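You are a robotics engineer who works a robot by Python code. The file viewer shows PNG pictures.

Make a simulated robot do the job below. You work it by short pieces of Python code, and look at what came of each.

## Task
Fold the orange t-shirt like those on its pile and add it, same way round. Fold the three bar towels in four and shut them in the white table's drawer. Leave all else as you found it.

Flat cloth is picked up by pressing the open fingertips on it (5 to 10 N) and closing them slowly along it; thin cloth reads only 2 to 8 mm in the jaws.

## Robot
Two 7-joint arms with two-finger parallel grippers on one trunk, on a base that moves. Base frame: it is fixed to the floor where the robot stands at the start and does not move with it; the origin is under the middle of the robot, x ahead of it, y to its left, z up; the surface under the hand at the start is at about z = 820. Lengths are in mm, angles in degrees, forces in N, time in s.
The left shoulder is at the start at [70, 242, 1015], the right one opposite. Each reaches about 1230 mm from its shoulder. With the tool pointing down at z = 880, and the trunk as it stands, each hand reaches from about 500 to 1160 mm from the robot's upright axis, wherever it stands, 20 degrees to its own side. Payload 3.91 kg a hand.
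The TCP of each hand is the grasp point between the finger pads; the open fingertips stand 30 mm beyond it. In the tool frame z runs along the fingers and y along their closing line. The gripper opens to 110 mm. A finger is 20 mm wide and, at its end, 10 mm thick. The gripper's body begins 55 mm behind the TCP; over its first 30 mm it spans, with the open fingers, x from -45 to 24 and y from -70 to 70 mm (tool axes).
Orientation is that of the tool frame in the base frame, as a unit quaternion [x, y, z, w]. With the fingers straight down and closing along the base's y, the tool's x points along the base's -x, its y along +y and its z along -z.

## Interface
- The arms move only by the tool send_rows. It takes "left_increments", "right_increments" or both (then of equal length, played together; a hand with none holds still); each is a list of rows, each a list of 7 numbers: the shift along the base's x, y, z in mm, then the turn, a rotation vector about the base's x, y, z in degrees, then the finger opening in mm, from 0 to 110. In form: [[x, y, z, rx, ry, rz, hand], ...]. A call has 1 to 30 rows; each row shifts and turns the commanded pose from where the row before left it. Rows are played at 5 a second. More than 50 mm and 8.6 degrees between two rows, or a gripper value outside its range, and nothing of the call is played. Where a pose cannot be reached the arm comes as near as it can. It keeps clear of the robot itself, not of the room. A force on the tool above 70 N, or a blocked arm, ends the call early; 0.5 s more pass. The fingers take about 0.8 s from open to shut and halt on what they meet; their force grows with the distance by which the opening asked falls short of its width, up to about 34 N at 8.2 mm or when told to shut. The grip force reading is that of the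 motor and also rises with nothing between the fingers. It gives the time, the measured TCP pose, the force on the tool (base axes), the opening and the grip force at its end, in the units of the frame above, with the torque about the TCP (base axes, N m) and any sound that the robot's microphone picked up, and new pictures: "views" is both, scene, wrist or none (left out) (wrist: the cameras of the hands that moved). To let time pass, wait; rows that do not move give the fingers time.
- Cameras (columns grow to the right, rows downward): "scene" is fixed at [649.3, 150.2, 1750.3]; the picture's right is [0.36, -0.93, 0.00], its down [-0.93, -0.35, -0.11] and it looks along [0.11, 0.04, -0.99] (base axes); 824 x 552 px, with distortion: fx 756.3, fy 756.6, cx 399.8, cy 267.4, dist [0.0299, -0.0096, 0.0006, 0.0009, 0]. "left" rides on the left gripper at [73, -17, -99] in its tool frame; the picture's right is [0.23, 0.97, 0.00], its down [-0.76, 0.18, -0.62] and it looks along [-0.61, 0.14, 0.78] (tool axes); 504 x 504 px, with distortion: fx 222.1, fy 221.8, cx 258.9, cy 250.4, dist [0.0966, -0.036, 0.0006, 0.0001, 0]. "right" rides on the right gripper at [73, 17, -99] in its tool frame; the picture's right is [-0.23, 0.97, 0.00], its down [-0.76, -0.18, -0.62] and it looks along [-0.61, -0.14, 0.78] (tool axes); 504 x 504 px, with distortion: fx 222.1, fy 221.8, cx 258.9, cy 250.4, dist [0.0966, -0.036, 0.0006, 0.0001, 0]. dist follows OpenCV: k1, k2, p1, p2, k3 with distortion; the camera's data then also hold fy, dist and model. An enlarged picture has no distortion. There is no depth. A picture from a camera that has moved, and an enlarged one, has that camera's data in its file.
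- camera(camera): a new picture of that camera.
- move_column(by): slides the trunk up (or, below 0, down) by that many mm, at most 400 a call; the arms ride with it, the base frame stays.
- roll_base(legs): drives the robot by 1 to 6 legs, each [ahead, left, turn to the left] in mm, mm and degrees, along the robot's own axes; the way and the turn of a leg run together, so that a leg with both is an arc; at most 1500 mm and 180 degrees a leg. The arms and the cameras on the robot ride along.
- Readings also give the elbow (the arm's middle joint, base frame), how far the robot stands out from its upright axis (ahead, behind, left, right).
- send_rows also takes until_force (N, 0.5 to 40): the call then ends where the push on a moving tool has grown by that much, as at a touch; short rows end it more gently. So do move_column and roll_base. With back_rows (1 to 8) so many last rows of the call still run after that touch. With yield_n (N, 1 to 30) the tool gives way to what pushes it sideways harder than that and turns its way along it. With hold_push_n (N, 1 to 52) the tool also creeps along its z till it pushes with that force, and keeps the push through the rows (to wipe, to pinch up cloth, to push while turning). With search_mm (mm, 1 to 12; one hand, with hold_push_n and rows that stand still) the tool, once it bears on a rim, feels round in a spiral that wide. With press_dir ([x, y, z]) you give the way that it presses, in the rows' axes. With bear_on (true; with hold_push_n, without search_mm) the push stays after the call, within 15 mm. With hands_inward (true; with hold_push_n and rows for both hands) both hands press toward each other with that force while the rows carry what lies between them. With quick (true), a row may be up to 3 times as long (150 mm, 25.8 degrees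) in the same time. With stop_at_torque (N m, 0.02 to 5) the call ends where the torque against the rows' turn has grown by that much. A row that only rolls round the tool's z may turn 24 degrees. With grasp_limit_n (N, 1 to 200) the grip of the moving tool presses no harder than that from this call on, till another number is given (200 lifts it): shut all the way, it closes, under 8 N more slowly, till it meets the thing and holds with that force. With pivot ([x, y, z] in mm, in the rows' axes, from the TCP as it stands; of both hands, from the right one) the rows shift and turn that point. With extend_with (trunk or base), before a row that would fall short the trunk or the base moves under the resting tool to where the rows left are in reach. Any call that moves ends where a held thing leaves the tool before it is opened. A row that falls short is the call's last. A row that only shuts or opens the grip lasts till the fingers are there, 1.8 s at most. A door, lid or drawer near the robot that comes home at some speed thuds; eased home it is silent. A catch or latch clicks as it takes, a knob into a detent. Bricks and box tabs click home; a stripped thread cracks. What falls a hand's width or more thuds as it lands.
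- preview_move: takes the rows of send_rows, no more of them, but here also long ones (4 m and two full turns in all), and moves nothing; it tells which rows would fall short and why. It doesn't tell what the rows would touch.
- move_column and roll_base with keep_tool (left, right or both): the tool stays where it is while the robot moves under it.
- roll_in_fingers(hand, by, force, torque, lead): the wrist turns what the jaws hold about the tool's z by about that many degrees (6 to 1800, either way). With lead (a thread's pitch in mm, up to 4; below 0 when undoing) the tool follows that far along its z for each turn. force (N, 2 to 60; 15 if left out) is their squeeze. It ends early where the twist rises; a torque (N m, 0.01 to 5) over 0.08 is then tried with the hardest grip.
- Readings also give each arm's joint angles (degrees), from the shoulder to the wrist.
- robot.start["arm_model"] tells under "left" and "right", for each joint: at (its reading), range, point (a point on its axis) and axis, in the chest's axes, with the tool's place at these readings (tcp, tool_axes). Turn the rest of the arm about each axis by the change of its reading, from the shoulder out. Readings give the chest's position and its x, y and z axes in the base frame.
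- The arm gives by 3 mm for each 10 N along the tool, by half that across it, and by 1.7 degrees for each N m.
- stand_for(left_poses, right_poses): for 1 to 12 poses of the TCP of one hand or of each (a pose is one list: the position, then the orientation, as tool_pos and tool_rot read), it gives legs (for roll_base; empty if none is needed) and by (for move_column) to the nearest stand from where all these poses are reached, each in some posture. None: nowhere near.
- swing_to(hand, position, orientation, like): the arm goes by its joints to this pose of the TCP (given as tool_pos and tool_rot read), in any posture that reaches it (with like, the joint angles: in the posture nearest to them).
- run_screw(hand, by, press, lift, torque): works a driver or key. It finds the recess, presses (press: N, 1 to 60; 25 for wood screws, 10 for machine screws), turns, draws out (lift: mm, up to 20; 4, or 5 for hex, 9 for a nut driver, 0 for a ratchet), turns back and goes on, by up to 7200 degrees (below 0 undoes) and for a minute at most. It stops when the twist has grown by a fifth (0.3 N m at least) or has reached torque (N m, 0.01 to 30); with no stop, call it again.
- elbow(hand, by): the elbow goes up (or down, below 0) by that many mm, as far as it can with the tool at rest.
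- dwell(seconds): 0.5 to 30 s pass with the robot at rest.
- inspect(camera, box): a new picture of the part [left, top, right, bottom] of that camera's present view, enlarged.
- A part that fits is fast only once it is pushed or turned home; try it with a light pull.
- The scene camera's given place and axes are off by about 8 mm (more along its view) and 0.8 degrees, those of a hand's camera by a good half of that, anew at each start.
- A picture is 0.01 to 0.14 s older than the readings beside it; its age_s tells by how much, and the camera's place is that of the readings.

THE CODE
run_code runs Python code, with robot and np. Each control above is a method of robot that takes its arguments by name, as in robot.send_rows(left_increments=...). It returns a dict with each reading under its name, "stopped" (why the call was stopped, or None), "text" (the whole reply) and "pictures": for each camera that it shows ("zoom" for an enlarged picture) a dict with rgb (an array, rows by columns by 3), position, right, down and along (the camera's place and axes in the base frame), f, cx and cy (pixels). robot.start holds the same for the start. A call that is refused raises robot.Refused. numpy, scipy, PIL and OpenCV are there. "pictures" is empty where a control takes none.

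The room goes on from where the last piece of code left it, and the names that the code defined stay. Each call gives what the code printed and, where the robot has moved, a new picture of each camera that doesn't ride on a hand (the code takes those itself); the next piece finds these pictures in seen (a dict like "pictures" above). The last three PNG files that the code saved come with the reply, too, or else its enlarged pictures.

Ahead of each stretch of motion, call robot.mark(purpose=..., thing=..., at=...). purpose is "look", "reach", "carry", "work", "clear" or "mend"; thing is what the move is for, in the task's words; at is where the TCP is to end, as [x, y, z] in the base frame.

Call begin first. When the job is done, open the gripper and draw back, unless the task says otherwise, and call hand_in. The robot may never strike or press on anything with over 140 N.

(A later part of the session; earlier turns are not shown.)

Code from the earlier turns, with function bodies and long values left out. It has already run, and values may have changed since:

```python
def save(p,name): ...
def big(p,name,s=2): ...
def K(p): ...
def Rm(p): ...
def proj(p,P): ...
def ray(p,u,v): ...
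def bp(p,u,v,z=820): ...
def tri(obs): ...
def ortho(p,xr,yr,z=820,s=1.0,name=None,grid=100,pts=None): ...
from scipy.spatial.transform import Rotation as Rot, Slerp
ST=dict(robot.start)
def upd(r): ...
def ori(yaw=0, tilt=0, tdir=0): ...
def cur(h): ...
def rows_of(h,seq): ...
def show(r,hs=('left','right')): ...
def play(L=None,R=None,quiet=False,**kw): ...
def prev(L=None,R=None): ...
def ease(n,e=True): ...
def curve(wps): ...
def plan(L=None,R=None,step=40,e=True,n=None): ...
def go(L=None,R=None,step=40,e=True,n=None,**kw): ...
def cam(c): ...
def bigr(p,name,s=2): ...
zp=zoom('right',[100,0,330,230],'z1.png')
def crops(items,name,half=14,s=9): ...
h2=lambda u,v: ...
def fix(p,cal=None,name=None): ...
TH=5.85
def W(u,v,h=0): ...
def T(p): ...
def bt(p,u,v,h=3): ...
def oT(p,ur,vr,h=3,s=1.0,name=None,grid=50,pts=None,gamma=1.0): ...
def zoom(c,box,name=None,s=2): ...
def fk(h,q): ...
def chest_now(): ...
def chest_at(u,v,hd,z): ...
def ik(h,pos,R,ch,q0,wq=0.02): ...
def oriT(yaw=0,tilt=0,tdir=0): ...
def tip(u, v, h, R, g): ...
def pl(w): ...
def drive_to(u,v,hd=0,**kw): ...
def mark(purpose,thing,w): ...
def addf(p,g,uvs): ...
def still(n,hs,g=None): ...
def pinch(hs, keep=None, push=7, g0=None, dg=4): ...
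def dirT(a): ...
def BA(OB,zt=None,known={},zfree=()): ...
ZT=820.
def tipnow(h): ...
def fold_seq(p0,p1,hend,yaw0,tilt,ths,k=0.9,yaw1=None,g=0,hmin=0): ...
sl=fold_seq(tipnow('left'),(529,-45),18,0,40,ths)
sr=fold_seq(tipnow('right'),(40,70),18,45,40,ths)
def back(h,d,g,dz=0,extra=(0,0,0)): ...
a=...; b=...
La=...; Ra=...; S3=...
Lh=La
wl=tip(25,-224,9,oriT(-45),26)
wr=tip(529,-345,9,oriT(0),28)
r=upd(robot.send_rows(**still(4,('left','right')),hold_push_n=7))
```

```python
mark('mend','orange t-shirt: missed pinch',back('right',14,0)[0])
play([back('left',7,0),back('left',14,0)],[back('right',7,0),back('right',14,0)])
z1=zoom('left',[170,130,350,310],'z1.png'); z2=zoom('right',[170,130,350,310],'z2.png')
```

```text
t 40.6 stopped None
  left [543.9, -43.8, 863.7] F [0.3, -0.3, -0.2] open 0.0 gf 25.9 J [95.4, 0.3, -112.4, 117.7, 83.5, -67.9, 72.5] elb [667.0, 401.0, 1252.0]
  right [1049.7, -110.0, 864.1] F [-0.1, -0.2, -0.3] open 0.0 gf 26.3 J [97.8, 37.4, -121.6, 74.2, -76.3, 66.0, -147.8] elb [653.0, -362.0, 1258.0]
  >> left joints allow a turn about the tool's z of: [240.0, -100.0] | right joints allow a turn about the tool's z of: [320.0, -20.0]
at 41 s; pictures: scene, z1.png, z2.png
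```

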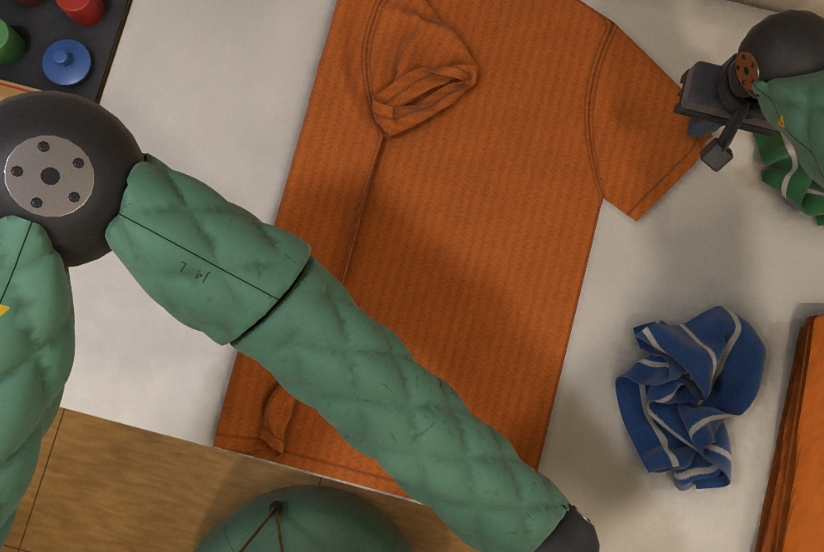

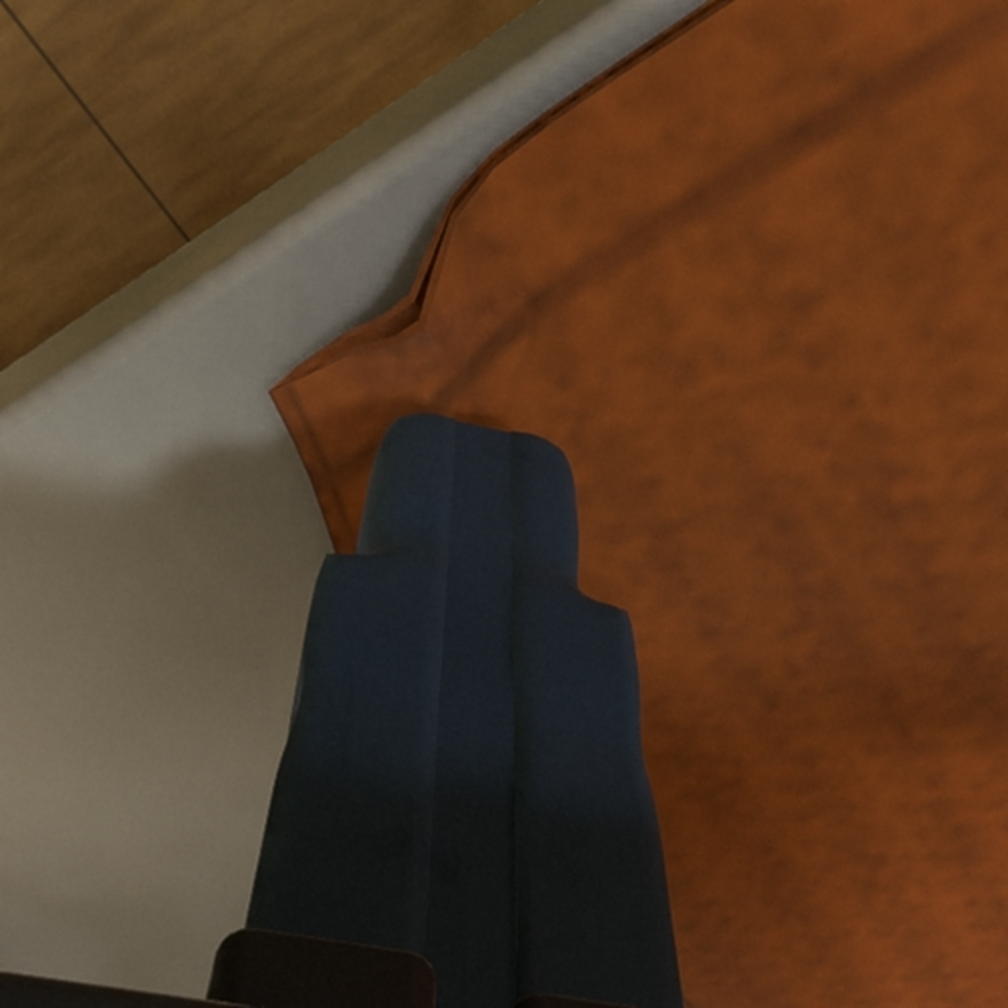

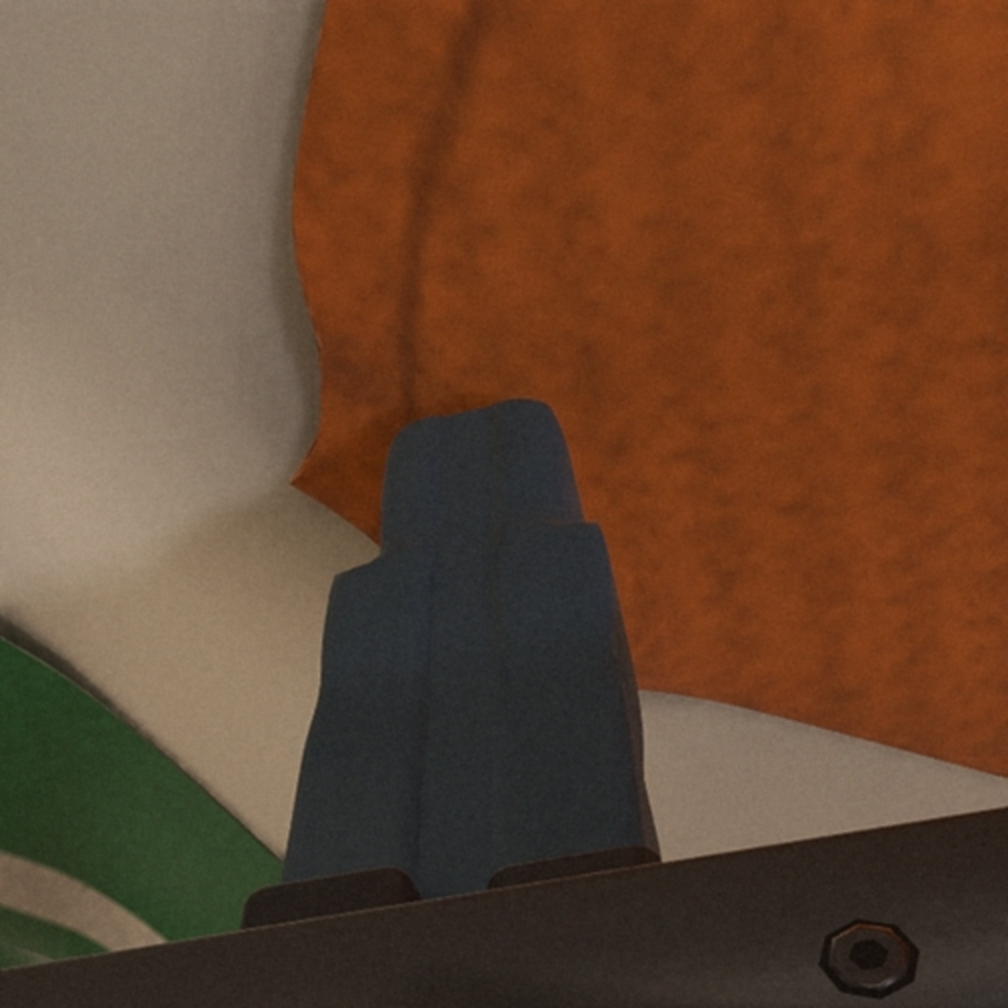

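```python
c1=bt(z1,*h2(272,390)); c2=bt(z2,*h2(291,483)); print(c1,c2)
pl_=c1[:2]+33*np.array([.707,.707]); pr_=c2[:2]+np.array([-7,33])
mark('mend','orange t-shirt: pinch right sleeve and hem anew',tip(*pr_,3,oriT(0),36))
play([tip(*pl_,15,oriT(-45),36),tip(*pl_,15,oriT(-45),36),tip(*pl_,8,oriT(-45),36)],[tip(*pr_,15,oriT(0),36),tip(*pr_,15,oriT(0),36),tip(*pr_,8,oriT(0),36)],quiet=True)
r=upd(robot.send_rows(**still(4,('left','right')),hold_push_n=7))
pinch(('left','right'),keep={'left':dirT(45),'right':dirT(90)})
z1=zoom('left',[170,130,350,310],'z1.png'); z2=zoom('right',[170,130,350,310],'z2.png')
print(tipnow('left'),tipnow('right'))
S3=cam('scene'); oT(S3,(-100,750),(-450,450),s=1.1,name='o1.png')
```

```text
[  15.1 -230.9    3. ] [ 531.  -361.3    3. ]
t 45.7 stopped None
  left [558.9, -22.9, 852.8] F [-2.1, -1.4, 7.1] open 2.3 gf 6.4 J [94.6, 3.0, -113.4, 117.7, 82.6, -67.1, 70.2] elb [666.1, 426.0, 1244.0]
  right [1043.8, -89.5, 852.5] F [-0.1, -1.8, 6.8] open 4.3 gf 10.2 J [96.9, 36.4, -121.3, 74.9, -77.5, 65.1, -145.3] elb [658.0, -353.0, 1252.0]
  >> left joints allow a turn about the tool's z of: [240.0, -100.0] | right joints allow a turn about the tool's z of: [320.0, -20.0]
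[  49.5 -197.1    2.8] [ 525.4 -312.8    2.5]
at 46 s; pictures: scene, z1.png, z2.png, o1.png
```

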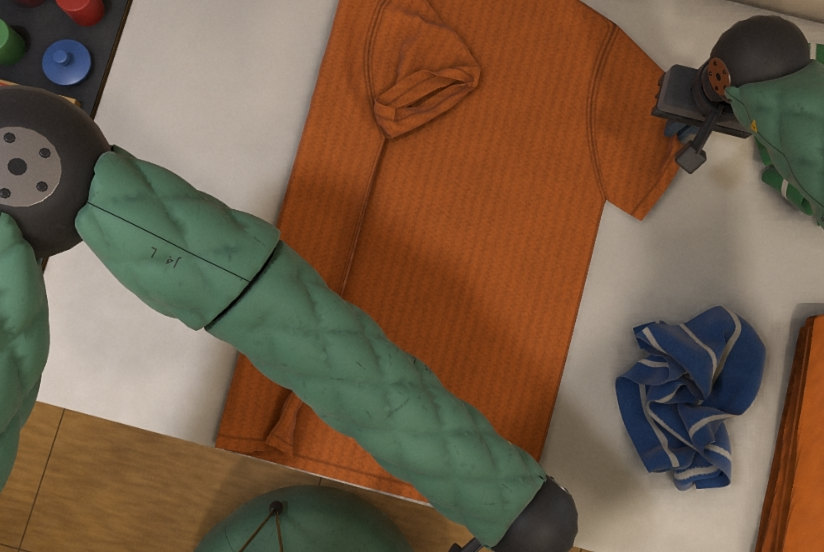

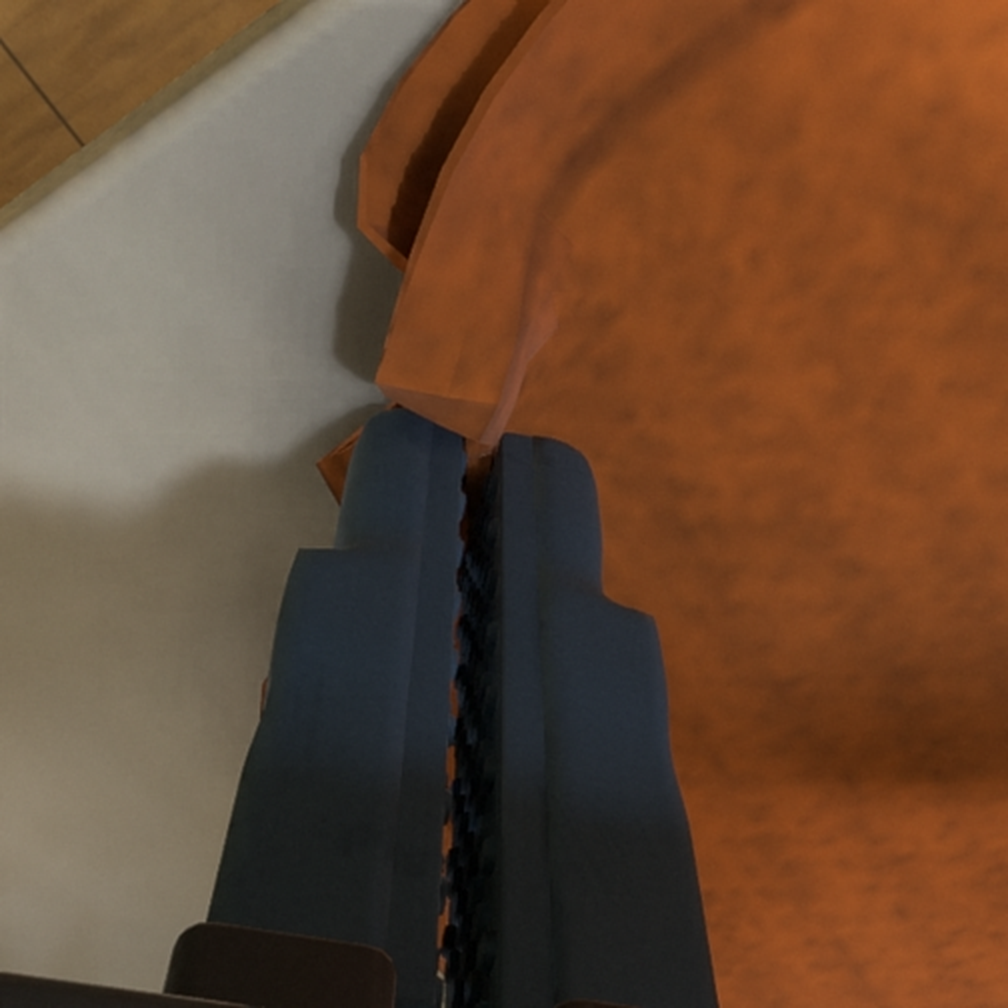

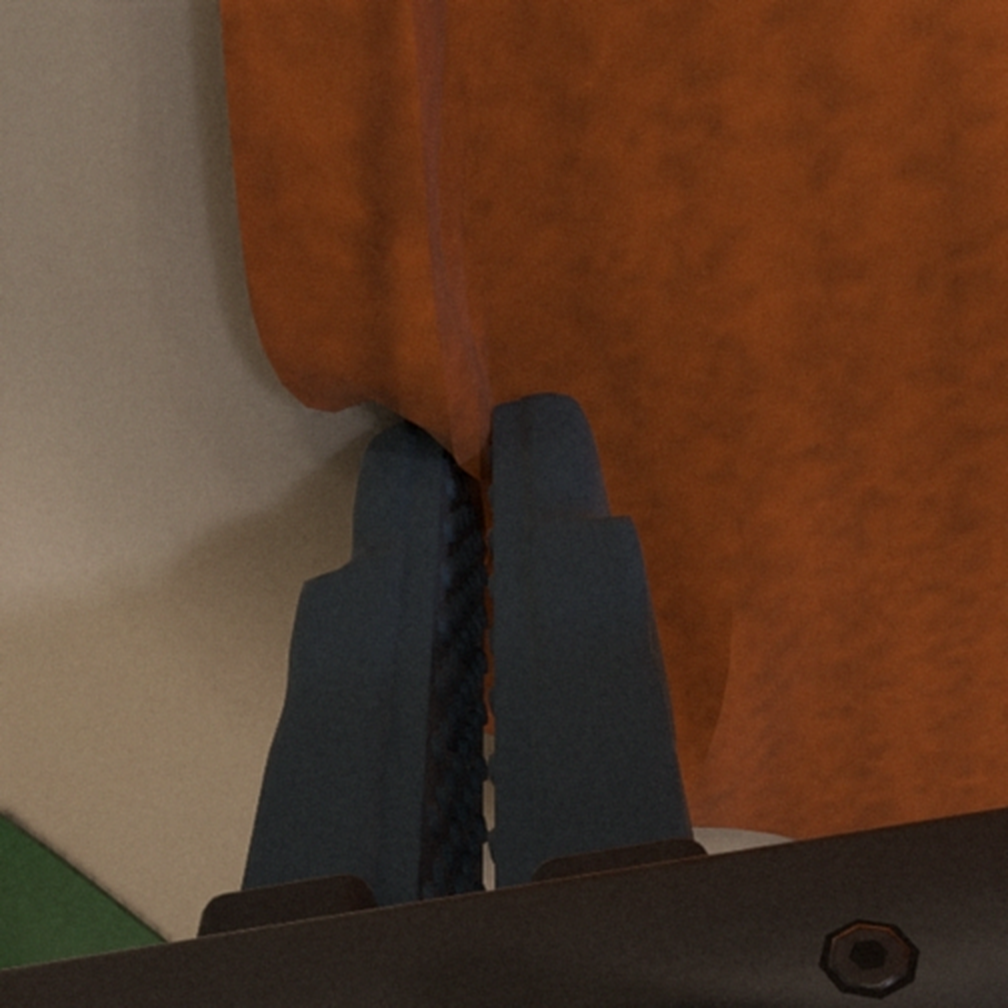

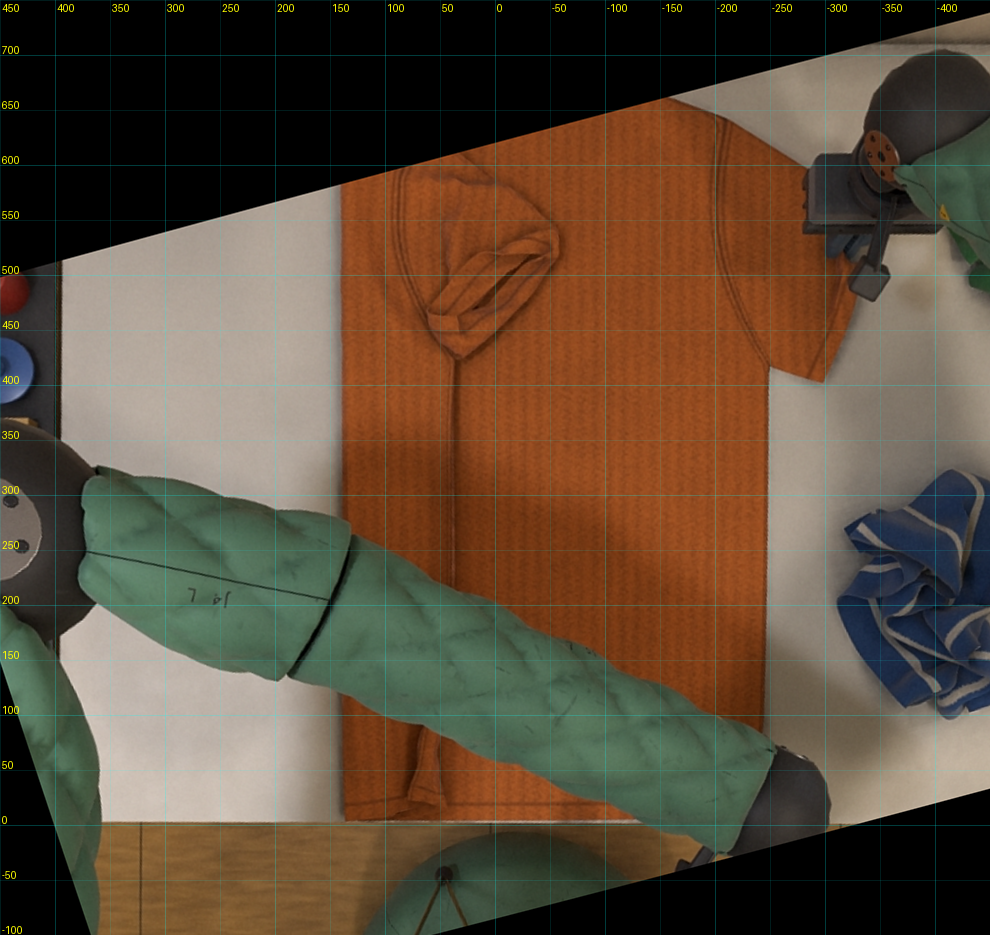

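```python
ths=180*ease(17)
sl=fold_seq(tipnow('left'),(48,-72),17,-45,45,ths,k=0.95); sr=fold_seq(tipnow('right'),(525,46),30,0,40,ths)
r=prev(sl,sr)
if 'every row' in r['text']:
    mark('work','orange t-shirt: fold right side in',sr[-1])
    play(sl,sr)
    La=cam('left');Ra=cam('right'); big(La,'L.png'); big(Ra,'R.png'); S3=cam('scene')
    oT(S3,(-100,750),(-450,450),s=1.1,name='o1.png')
```

```text
PREVIEW every row is in reach
t 50.8 stopped None
  left [542.4, 123.4, 855.1] F [0.2, 0.2, 0.3] open 2.3 gf 6.3 J [79.7, 39.6, -111.2, 135.5, 48.6, -33.9, 64.6] elb [521.0, 736.0, 1124.0]
  right [1004.9, 289.1, 869.7] F [0.0, -0.4, -0.2] open 3.9 gf 8.2 J [93.6, -7.6, -128.0, 49.9, -85.0, 96.0, -125.7] elb [696.0, 49.0, 1227.0]
  >> left joints allow a turn about the tool's z of: [330.0, -170.0] | right joints allow a turn about the tool's z of: [300.0, -40.0]
at 51 s; pictures: scene, L.png, R.png, o1.png
```

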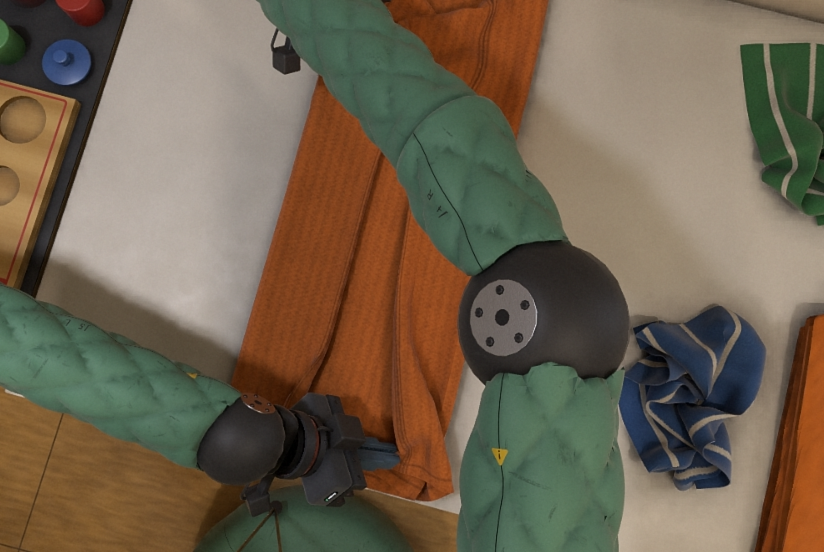

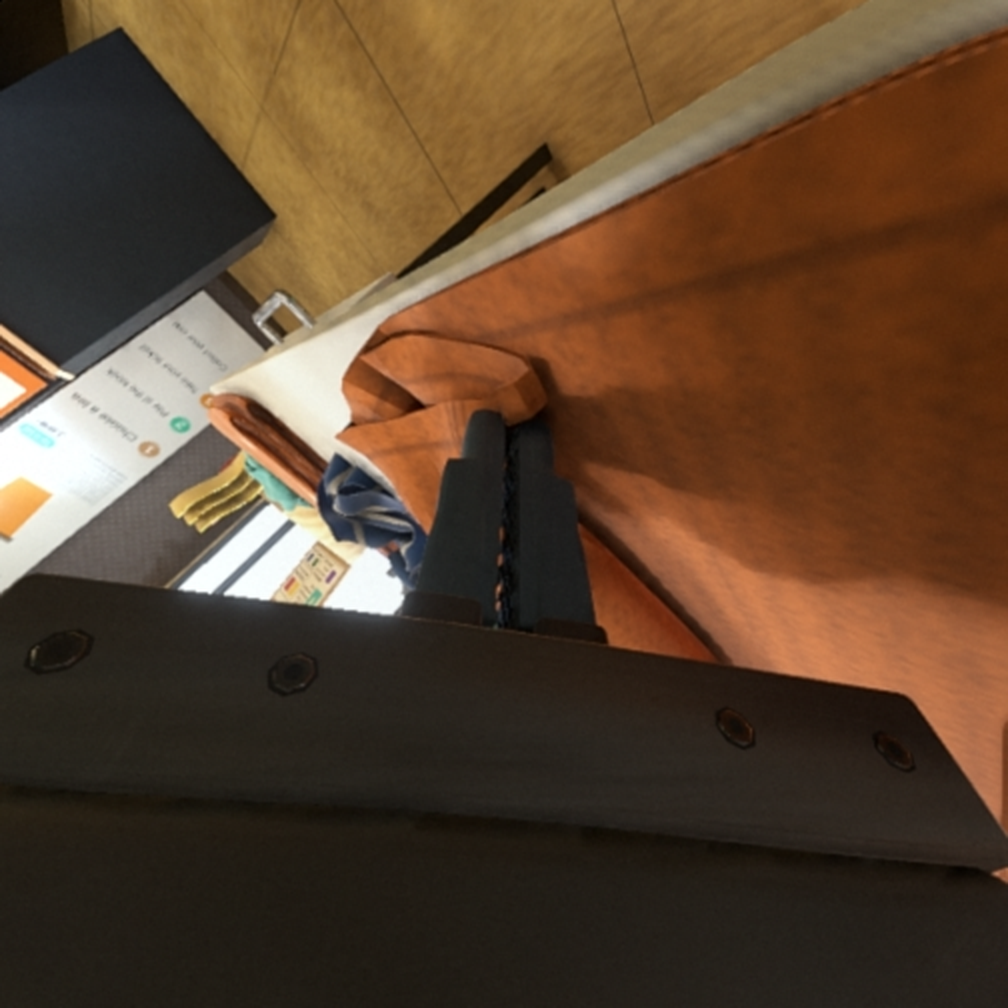

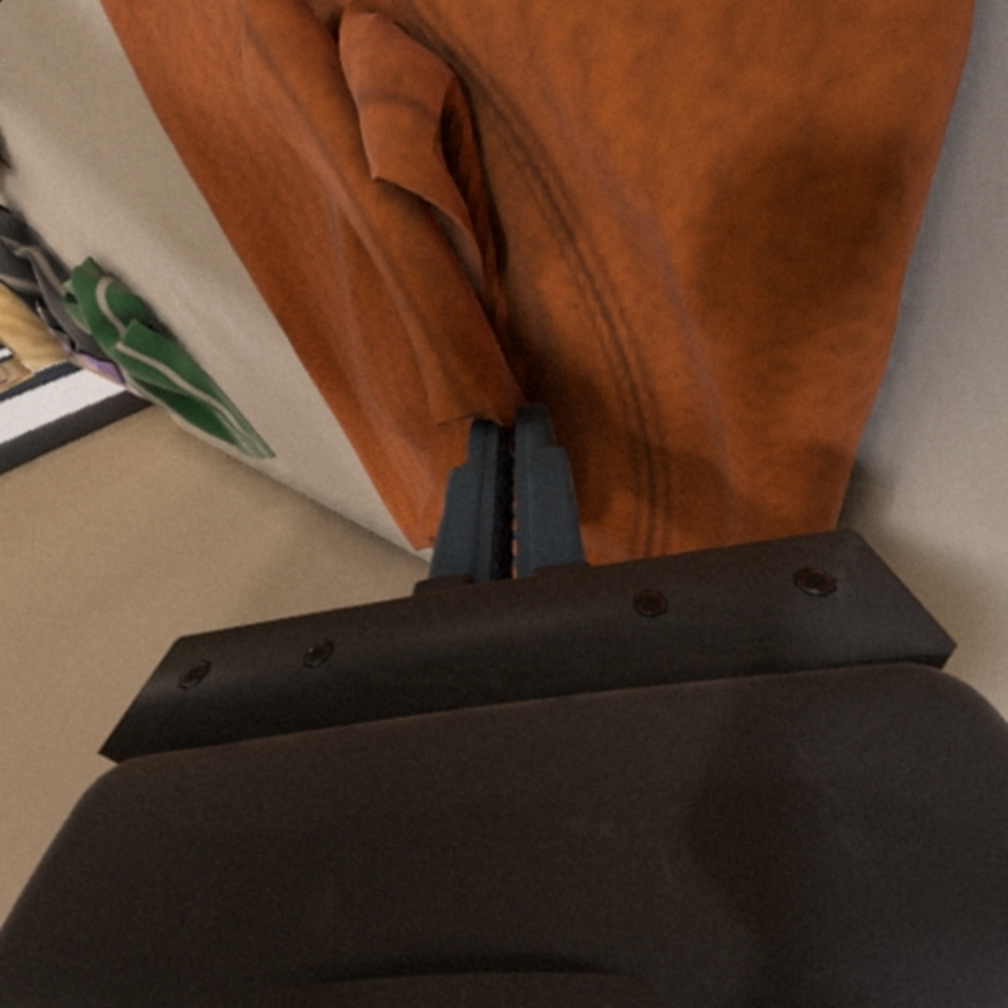

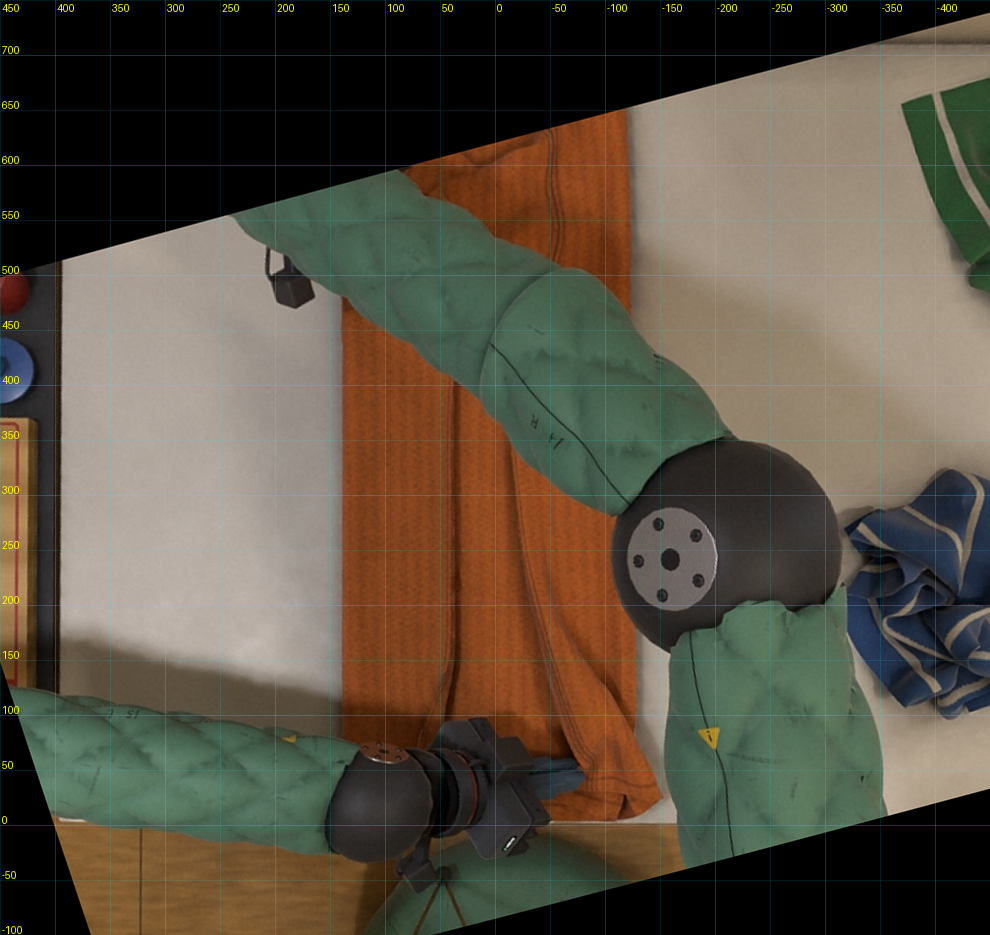

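```python
mark('clear','orange t-shirt',back('right',50,26)[0])
play([back('left',0,16),back('left',3,24,2),back('left',20,26,4),back('left',45,26,12)],[back('right',0,16),back('right',3,26,2),back('right',20,26,4),back('right',45,26,12)],quiet=True)
wl=tip(40,150,120,oriT(0),60); wr=tip(35,-150,100,oriT(-90),40)
a,b=plan(L=[tip(45,50,110,oriT(-20,20,-90),40),wl],R=[tip(400,-10,150,oriT(-20,20,-90),30),tip(150,-130,140,oriT(-65,5,-90),36),wr],step=42)
r=prev(a,b)
if 'every row' in r['text']:
    mark('reach','orange t-shirt, right hem corner',wr)
    play(a,b)
    La=cam('left');Ra=cam('right'); big(La,'L.png'); big(Ra,'R.png'); S3=cam('scene')
    oT(S3,(-100,750),(-450,450),s=1.1,name='o1.png')
```

```text
PREVIEW right hand would fall short: row 17 (row 17: joint 4 at its end (1 is at the shoulder); short by 6.0 mm and 1.0 degrees; the last pose is in reach with the trunk moved by 50.0 mm; with extend_with the robot looks for a place from which the rows are in reach)
at 54 s; pictures: scene
```

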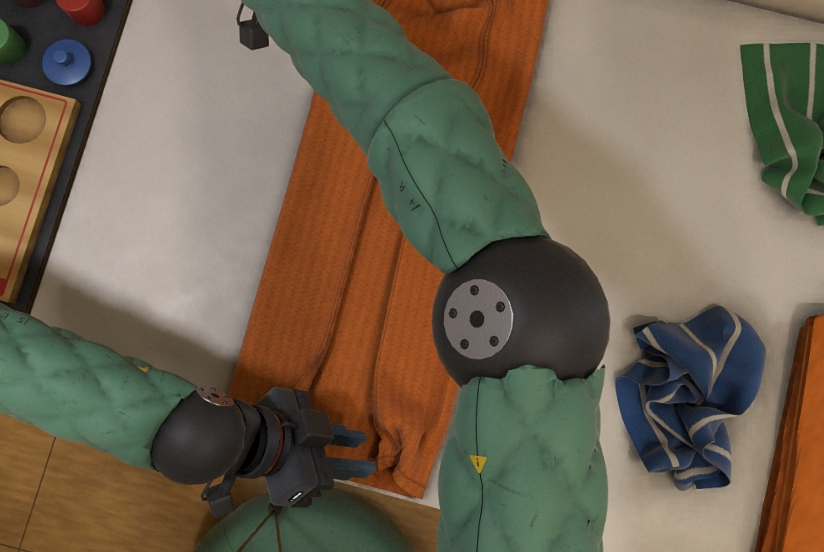

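```python
z1=zoom('scene',[220,330,520,530],'z1.png',1.4); La=cam('left'); big(La,'L.png'); S3=cam('scene')
oT(S3,(-100,750),(-450,450),s=1.1,name='o1.png')
```

```text
at 54 s; pictures: z1.png, L.png, o1.png
```

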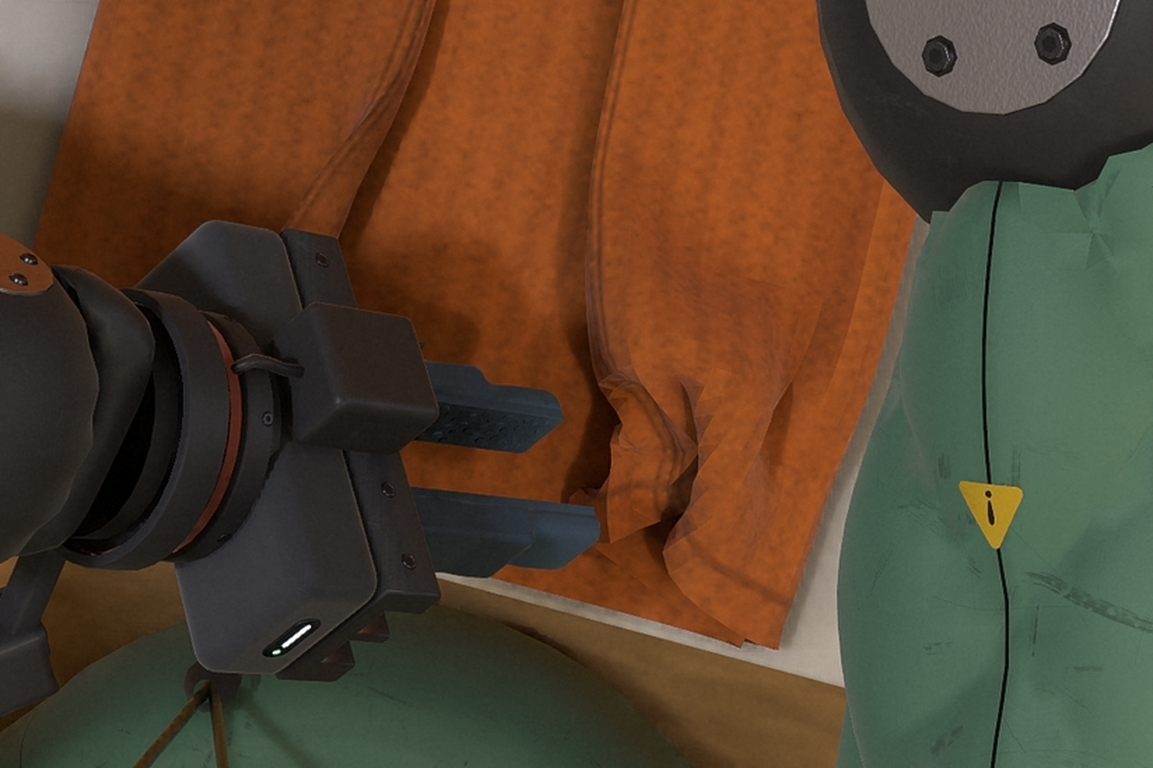

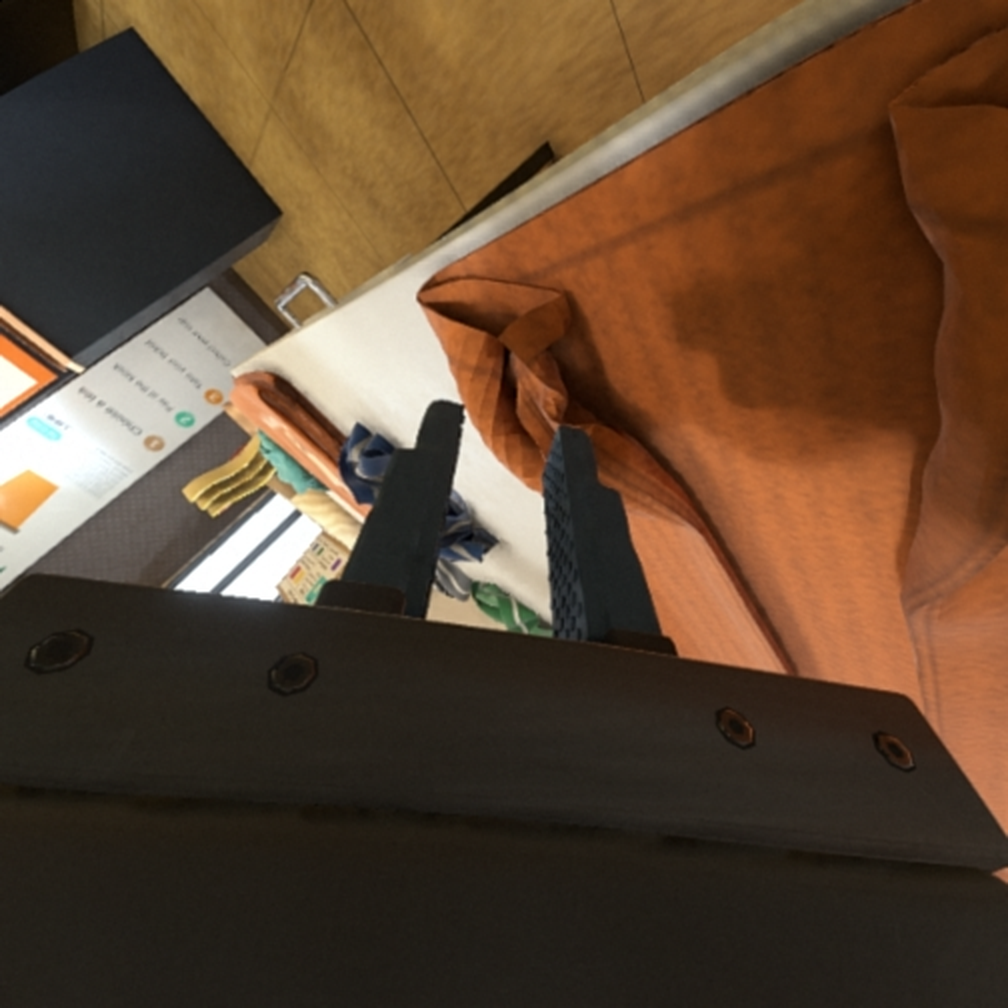

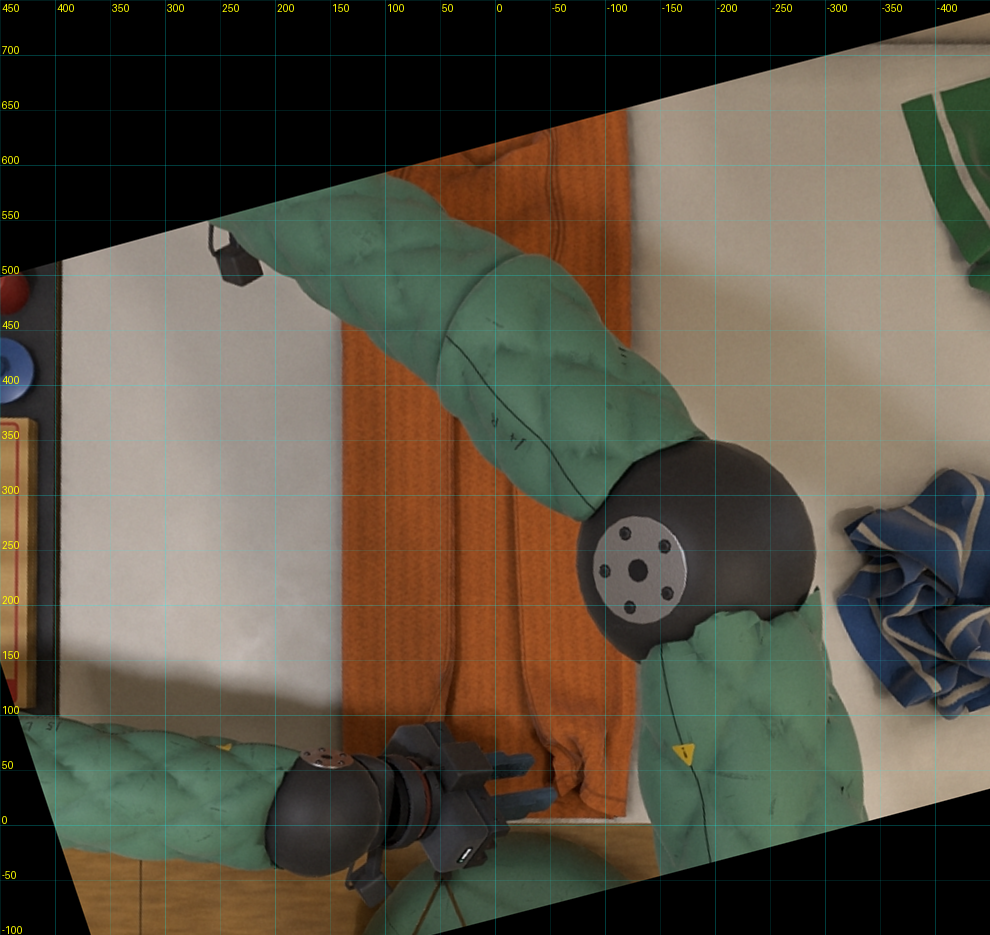

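```python
def base_now():
    x,y,h=ST['robot x, y, heading']; t=T([x,y,ZT]); return t[0],t[1],h-TH
def virt(seq,stand,dz=0):
    u,v,hd=stand; u0,v0,h0=base_now(); Rz=Rot.from_euler('z',h0-hd,degrees=True)
    a=W(u,v);b=W(u0,v0)
    return [(Rz.apply(p-a)+b-[0,0,dz],Rz*R,g) for p,R,g in seq]
def pv(L=None,R=None):
    a={}
    if L: a['left_increments']=rows_of('left',L)
    if R: a['right_increments']=rows_of('right',R)
    return robot.preview_move(**a)['text']
def crossed_path(uc,vc,half,tl,tr,stand):
    Ls=[];Rs=[]
    # neutral -> orbit backwards into the crossed pose (high), then down to the pick
    for ang in (180,150,120,90,70,50,30,15,0):
        d=np.array([np.sin(np.radians(ang)),np.cos(np.radians(ang))])  # direction centre -> right hand
        f=ang/180; c=np.array([uc,vc])*(1-f)+f*np.array([250,-600])
        Ls.append(tip(*(c-half*d),380,oriT(90-ang,tl*max(0,1-ang/70),0),0)); Rs.append(tip(*(c+half*d),380,oriT(-90-ang,tr*max(0,1-ang/70),0),0))
    for h in(250,120,5):
        Ls.append(tip(uc,vc-half,h,oriT(90,tl,0),0)); Rs.append(tip(uc,vc+half,h,oriT(-90,tr,0),0))
    return Ls,Rs
print(base_now(),ST['chest position'])
for stand in [(-330,-650,30),(-330,-650,50),(-330,-500,30),(-330,-500,50)]:
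  for uc in (300,100):
    for tl,tr in((30,30),(45,15)):
        Ls,Rs=crossed_path(uc,10,102,tl,tr,stand)
        Ls=virt(Ls,stand);Rs=virt(Rs,stand)
        # lead-in
        l0=cur('left');r0=cur('right')
        Ls=[Ls[0]]+Ls; Rs=[((r0[0]+Rs[0][0])/2,oriT(-135),0)]+Rs
        try: print(stand,uc,tl,tr,pv(Ls,Rs)[:420])
        except Exception as e: print(stand,uc,e)
```

```text
(np.float64(-407.9218180047449), np.float64(1.9875602390259435), 0.15000000000000036) [94.3, 132.8, 1215.0]
(-330, -650, 30) 300 30 30 left hand would fall short: row 9 (row 9: the arm would meet the other arm; short by 29.0 mm and 10.0 degrees; another posture of the arm reaches the last pose; with extend_with the robot looks for a place from which the rows are in reach)
right hand would fall short: row 2, 3, 9 (row 2: the arm would meet the other arm; short by 338.0 mm and 160.0 degrees; another posture of the arm reaches the last pose; with exten
(-330, -650, 30) 300 45 15 right hand would fall short: row 2, 3, 10, 11, 13 (row 2: the arm would meet the other arm; short by 338.0 mm and 160.0 degrees; the last pose is in reach with the trunk moved by -50.0 mm; with extend_with the robot looks for a place from which the rows are in reach)
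(-330, -650, 30) 100 30 30 left hand would fall short: row 10, 11 (row 10: the arm would meet the other arm; short by 17.0 mm and 6.0 degrees; another posture of the arm reaches the last pose; with extend_with the robot looks for a place from which the rows are in reach)
right hand would fall short: row 2, 3, 10, 11, 12, 13 (row 2: the arm would meet the other arm; short by 338.0 mm and 160.0 degrees; no clear posture reaches the last pose fro
(-330, -650, 30) 100 45 15 right hand would fall short: row 2, 3, 10, 13 (row 2: the arm would meet the other arm; short by 338.0 mm and 160.0 degrees; the last pose is in reach with the trunk moved by -50.0 mm; with extend_with the robot looks for a place from which the rows are in reach)
(-330, -650, 50) 300 30 30 left hand would fall short: row 3, 10 (row 3: the arm would meet the other arm; short by 98.0 mm and 29.0 degrees; another posture of the arm reaches the last pose; with extend_with the robot looks for a place from which the rows are in reach)
right hand would fall short: row 2, 3, 10 (row 2: the arm would meet the other arm; short by 429.0 mm and 170.0 degrees; another posture of the arm reaches the last pose; with 
(-330, -650, 50) 300 45 15 left hand would fall short: row 3 (row 3: the arm would meet the other arm; short by 98.0 mm and 29.0 degrees; another posture of the arm reaches the last pose; with extend_with the robot looks for a place from which the rows are in reach)
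right hand would fall short: row 2, 3 (row 2: the arm would meet the other arm; short by 429.0 mm and 170.0 degrees; another posture of the arm reaches the last pose; with extend_w
(-330, -650, 50) 100 30 30 left hand would fall short: row 3 (row 3: the arm would meet the other arm; short by 116.0 mm and 29.0 degrees; another posture of the arm reaches the last pose; with extend_with the robot looks for a place from which the rows are in reach)
right hand would fall short: row 2, 3 (row 2: the arm would meet the other arm; short by 429.0 mm and 170.0 degrees; another posture of the arm reaches the last pose; with extend_
(-330, -650, 50) 100 45 15 left hand would fall short: row 3 (row 3: the arm would meet the other arm; short by 116.0 mm and 29.0 degrees; another posture of the arm reaches the last pose; with extend_with the robot looks for a place from which the rows are in reach)
right hand would fall short: row 2, 3 (row 2: the arm would meet the other arm; short by 429.0 mm and 170.0 degrees; another posture of the arm reaches the last pose; with extend_
(-330, -500, 30) 300 30 30 left hand would fall short: row 10 (row 10: the arm would meet the other arm; short by 47.0 mm and 14.0 degrees; another posture of the arm reaches the last pose; with extend_with the robot looks for a place from which the rows are in reach)
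right hand would fall short: row 2, 3, 10 (row 2: the arm would meet the other arm; short by 380.0 mm and 150.0 degrees; another posture of the arm reaches the last pose; with ex
(-330, -500, 30) 300 45 15 right hand would fall short: row 2, 3 (row 2: the arm would meet the other arm; short by 380.0 mm and 150.0 degrees; another posture of the arm reaches the last pose; with extend_with the robot looks for a place from which the rows are in reach)
(-330, -500, 30) 100 30 30 right hand would fall short: row 2, 3 (row 2: the arm would meet the other arm; short by 380.0 mm and 150.0 degrees; another posture of the arm reaches the last pose; with extend_with the robot looks for a place from which the rows are in reach)
(-330, -500, 30) 100 45 15 left hand would fall short: row 11, 12, 13 (row 11: joint 4 at its end (1 is at the shoulder); short by 116.0 mm and 0.0 degrees; another posture of the arm reaches the last pose; with extend_with the robot looks for a place from which the rows are in reach)
right hand would fall short: row 2, 3, 13 (row 2: the arm would meet the other arm; short by 380.0 mm and 150.0 degrees; another posture of the arm reaches the l
(-330, -500, 50) 300 30 30 left hand would fall short: row 3, 11 (row 3: the arm would meet the other arm; short by 98.0 mm and 29.0 degrees; another posture of the arm reaches the last pose; with extend_with the robot looks for a place from which the rows are in reach)
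right hand would fall short: row 2, 3, 4, 5, 6, 7, 8, 9, 10, 11 (row 2: the arm would meet the other arm; short by 462.0 mm and 158.0 degrees; another posture of the arm reache
(-330, -500, 50) 300 45 15 left hand would fall short: row 3, 12, 13 (row 3: the arm would meet the other arm; short by 98.0 mm and 29.0 degrees; another posture of the arm reaches the last pose; with extend_with the robot looks for a place from which the rows are in reach)
right hand would fall short: row 2, 3, 4, 5, 6, 7, 8, 9, 10, 11, 12, 13 (row 2: the arm would meet the other arm; short by 462.0 mm and 158.0 degrees; another posture of th
(-330, -500, 50) 100 30 30 left hand would fall short: row 3 (row 3: the arm would meet the other arm; short by 86.0 mm and 22.0 degrees; another posture of the arm reaches the last pose; with extend_with the robot looks for a place from which the rows are in reach)
right hand would fall short: row 2, 3, 4, 5, 6, 7, 8, 9, 10, 11, 12, 13 (row 2: the arm would meet the other arm; short by 462.0 mm and 158.0 degrees; another posture of the arm re
(-330, -500, 50) 100 45 15 left hand would fall short: row 3 (row 3: the arm would meet the other arm; short by 86.0 mm and 22.0 degrees; another posture of the arm reaches the last pose; with extend_with the robot looks for a place from which the rows are in reach)
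right hand would fall short: row 2, 3, 4, 5, 6, 7, 8, 9, 10, 11, 12, 13 (row 2: the arm would meet the other arm; short by 462.0 mm and 158.0 degrees; another posture of the arm re
at 54 s; pictures: scene
```

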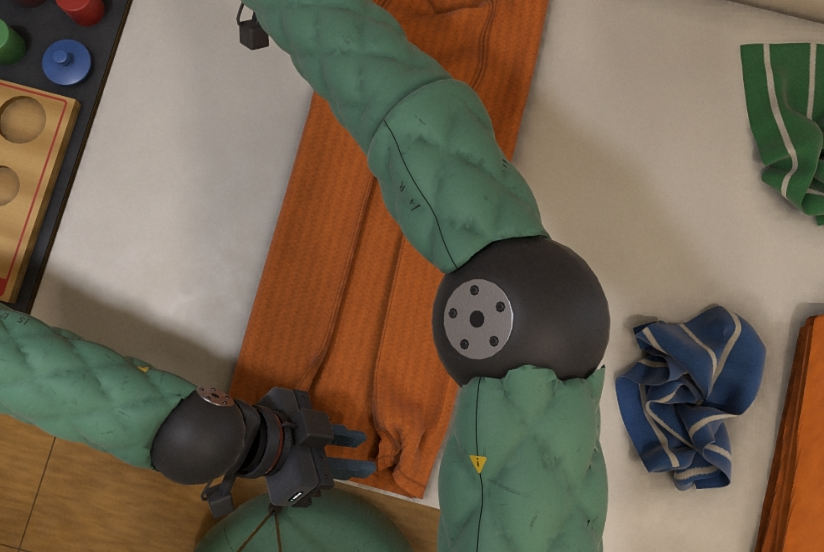

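```python
for uv in[(133,30),(280,215),(235,272)]: print('kiosk foot',T(bp(fix(La),*h2(*uv),0)))
# handle: outer corners seen from the left hand (Lh, La) and the right hand (zp)
X,e=tri([(fix(Lh),*h2(65,497)),(fix(zp),*h2(525,12)),(fix(La),*h2(280,302))]); print('handle right corner',T(X),e)
X,e=tri([(fix(Lh),*h2(177,413)),(fix(La),*h2(305,277))]); print('handle left corner',T(X),e)
for uv in[(177,413),(228,441),(105,521)]: print(T(bp(fix(Lh),*h2(*uv),T(X)[2]+ZT)))
print('leg foot',T(bp(fix(La),*h2(550,150),0)),T(bp(fix(Lh),*h2(320,358),0)))
```

```text
kiosk foot [ -943.5 -2272.4  -820. ]
kiosk foot [ -310.4 -2308.9  -820. ]
kiosk foot [ -367.2 -3545.7  -820. ]
handle right corner [ -27.3 -638.5  -85.4] [2.001879296400901, 4.67743674259389, 3.3989369174205977]
handle left corner [ -29.6 -485.1  -81.9] [0.703456567560169, 0.7034565675599813]
[ -28.9 -485.1  -81.9]
[   5.4 -474.7  -81.9]
[   3.4 -635.4  -81.9]
leg foot [  58.  -801.4 -820. ] [  53.3 -796.1 -820. ]
at 54 s; pictures: none, as the robot has not moved
```

```python
def ori2(yaw,tilts):
    R=oriT(yaw)
    for t,d in tilts:
        a=np.radians(d+TH); R=Rot.from_rotvec(np.array([np.sin(a),-np.cos(a),0])*np.radians(t))*R
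    return R
def test_stand(stand,uc,yl,yr,tl,tr,dz=0,half=108,vc=9,verbose=True):
    # half fold
    Ls=[tip(39,108,160,oriT(-90),0),tip(39,108,5,oriT(-90),0),tip(uc-260,108,150,oriT(-90),0),tip(uc,108,290,oriT(-90,10,0),0),tip(uc+295,108,25,oriT(-90,25,0),0)]
    Rs=[tip(39,-92,160,oriT(-90),0),tip(39,-92,5,oriT(-90),0),tip(uc-260,-92,150,oriT(-90),0),tip(uc,-92,290,oriT(-90,10,0),0),tip(uc+295,-92,25,oriT(-90,25,0),0)]
    a=pv(virt(Ls,stand,dz),virt(Rs,stand,dz))
    # crossed pick, reached by a backward orbit
    L2=[tip(39,108,160,oriT(-90),0)];R2=[tip(39,-92,160,oriT(-90),0)]
    for ang in (160,130,100,75,50,25,0):
        d=np.array([np.sin(np.radians(ang)),np.cos(np.radians(ang))]); c=np.array([uc+15,vc]); k=max(0,1-ang/90)
        L2.append(tip(*(c-half*d),100,ori2(yl-ang,[(t*k,dd) for t,dd in tl]),0)); R2.append(tip(*(c+half*d),100,ori2(yr-ang,[(t*k,dd) for t,dd in tr]),0))
    for h in(5,150,380):
        L2.append(tip(uc+15,vc-half,h,ori2(yl,tl),0)); R2.append(tip(uc+15,vc+half,h,ori2(yr,tr),0))
    b=pv(virt(L2,stand,dz),virt(R2,stand,dz))
    sh=lambda s:' / '.join(x.split(';')[0][:110]+';'+(x.split(';')[1] if ';' in x else '') for x in s.split('\n'))
    print(stand,uc,dz,'FOLD:',sh(a),'\n     PICK:',sh(b))
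for stand in[(-370,-680,40),(-330,-720,45),(-330,-720,60)]:
    for uc in(150,60):
        test_stand(stand,uc,135,45,[(15,45)],[(15,-45)])
```

```text
(-370, -680, 40) 150 0 FOLD: every row is in reach; 
     PICK: left hand would fall short: row 8 (row 8: the arm would meet the other arm; short by 37.0 mm and 21.0 degrees / right hand would fall short: row 8 (row 8: the arm would meet the other arm; short by 38.0 mm and 20.0 degrees
(-370, -680, 40) 60 0 FOLD: every row is in reach; 
     PICK: left hand would fall short: row 10, 11 (row 10: the arm would meet the other arm; short by 26.0 mm and 0.0 degrees
(-330, -720, 45) 150 0 FOLD: every row is in reach; 
     PICK: left hand would fall short: row 8 (row 8: the arm would meet the other arm; short by 34.0 mm and 19.0 degrees / right hand would fall short: row 8 (row 8: the arm would meet the other arm; short by 28.0 mm and 14.0 degrees
(-330, -720, 45) 60 0 FOLD: every row is in reach; 
     PICK: left hand would fall short: row 10, 11 (row 10: the arm would meet the other arm; short by 27.0 mm and 0.0 degrees
(-330, -720, 60) 150 0 FOLD: left hand would fall short: row 1, 5 (row 1: the arm would meet the other arm; short by 177.0 mm and 41.0 degrees / right hand would fall short: row 1 (row 1: the arm would meet the other arm; short by 91.0 mm and 57.0 degrees 
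     PICK: left hand would fall short: row 1, 11 (row 1: the arm would meet the other arm; short by 177.0 mm and 41.0 degrees / right hand would fall short: row 1 (row 1: the arm would meet the other arm; short by 91.0 mm and 57.0 degrees
(-330, -720, 60) 60 0 FOLD: left hand would fall short: row 1 (row 1: the arm would meet the other arm; short by 177.0 mm and 41.0 degrees / right hand would fall short: row 1 (row 1: the arm would meet the other arm; short by 91.0 mm and 57.0 degrees 
     PICK: left hand would fall short: row 1 (row 1: the arm would meet the other arm; short by 177.0 mm and 41.0 degrees / right hand would fall short: row 1 (row 1: the arm would meet the other arm; short by 91.0 mm and 57.0 degrees
at 54 s; pictures: scene
```

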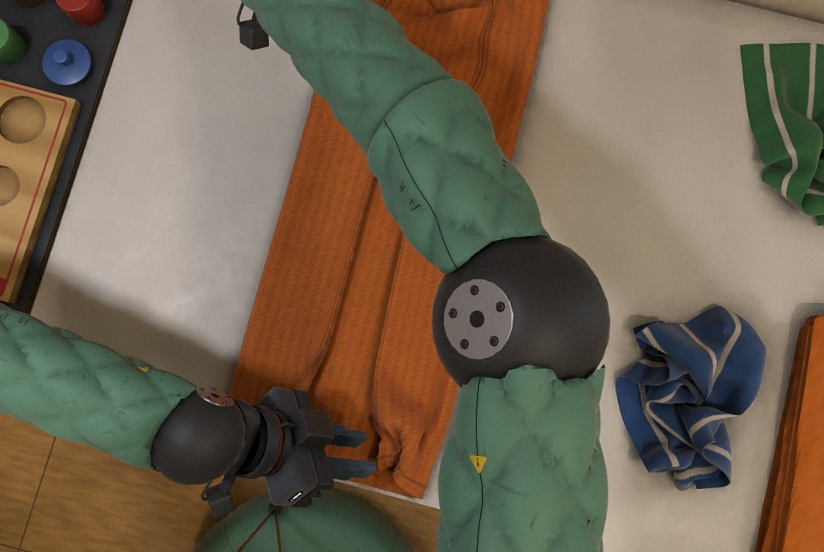

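```python
B=(-335,-720,55)
wl,wr=tip(39,108,150,oriT(-90),46),tip(39,-92,150,oriT(-90),46)
vl,vr=virt([wl],B)[0],virt([wr],B)[0]
print(T(vl[0]),T(vr[0]))
a,b=plan(L=[tip(120,230,170,oriT(-70,20,-90),46),vl],R=[tip(420,-60,170,oriT(-50,20,-90),46),vr],step=42)
r=prev(a,b); print(len(a))
```

```text
[484.4 172.9 180. ] [320.9  57.7 180. ]
PREVIEW every row is in reach
24
at 54 s; pictures: scene
```

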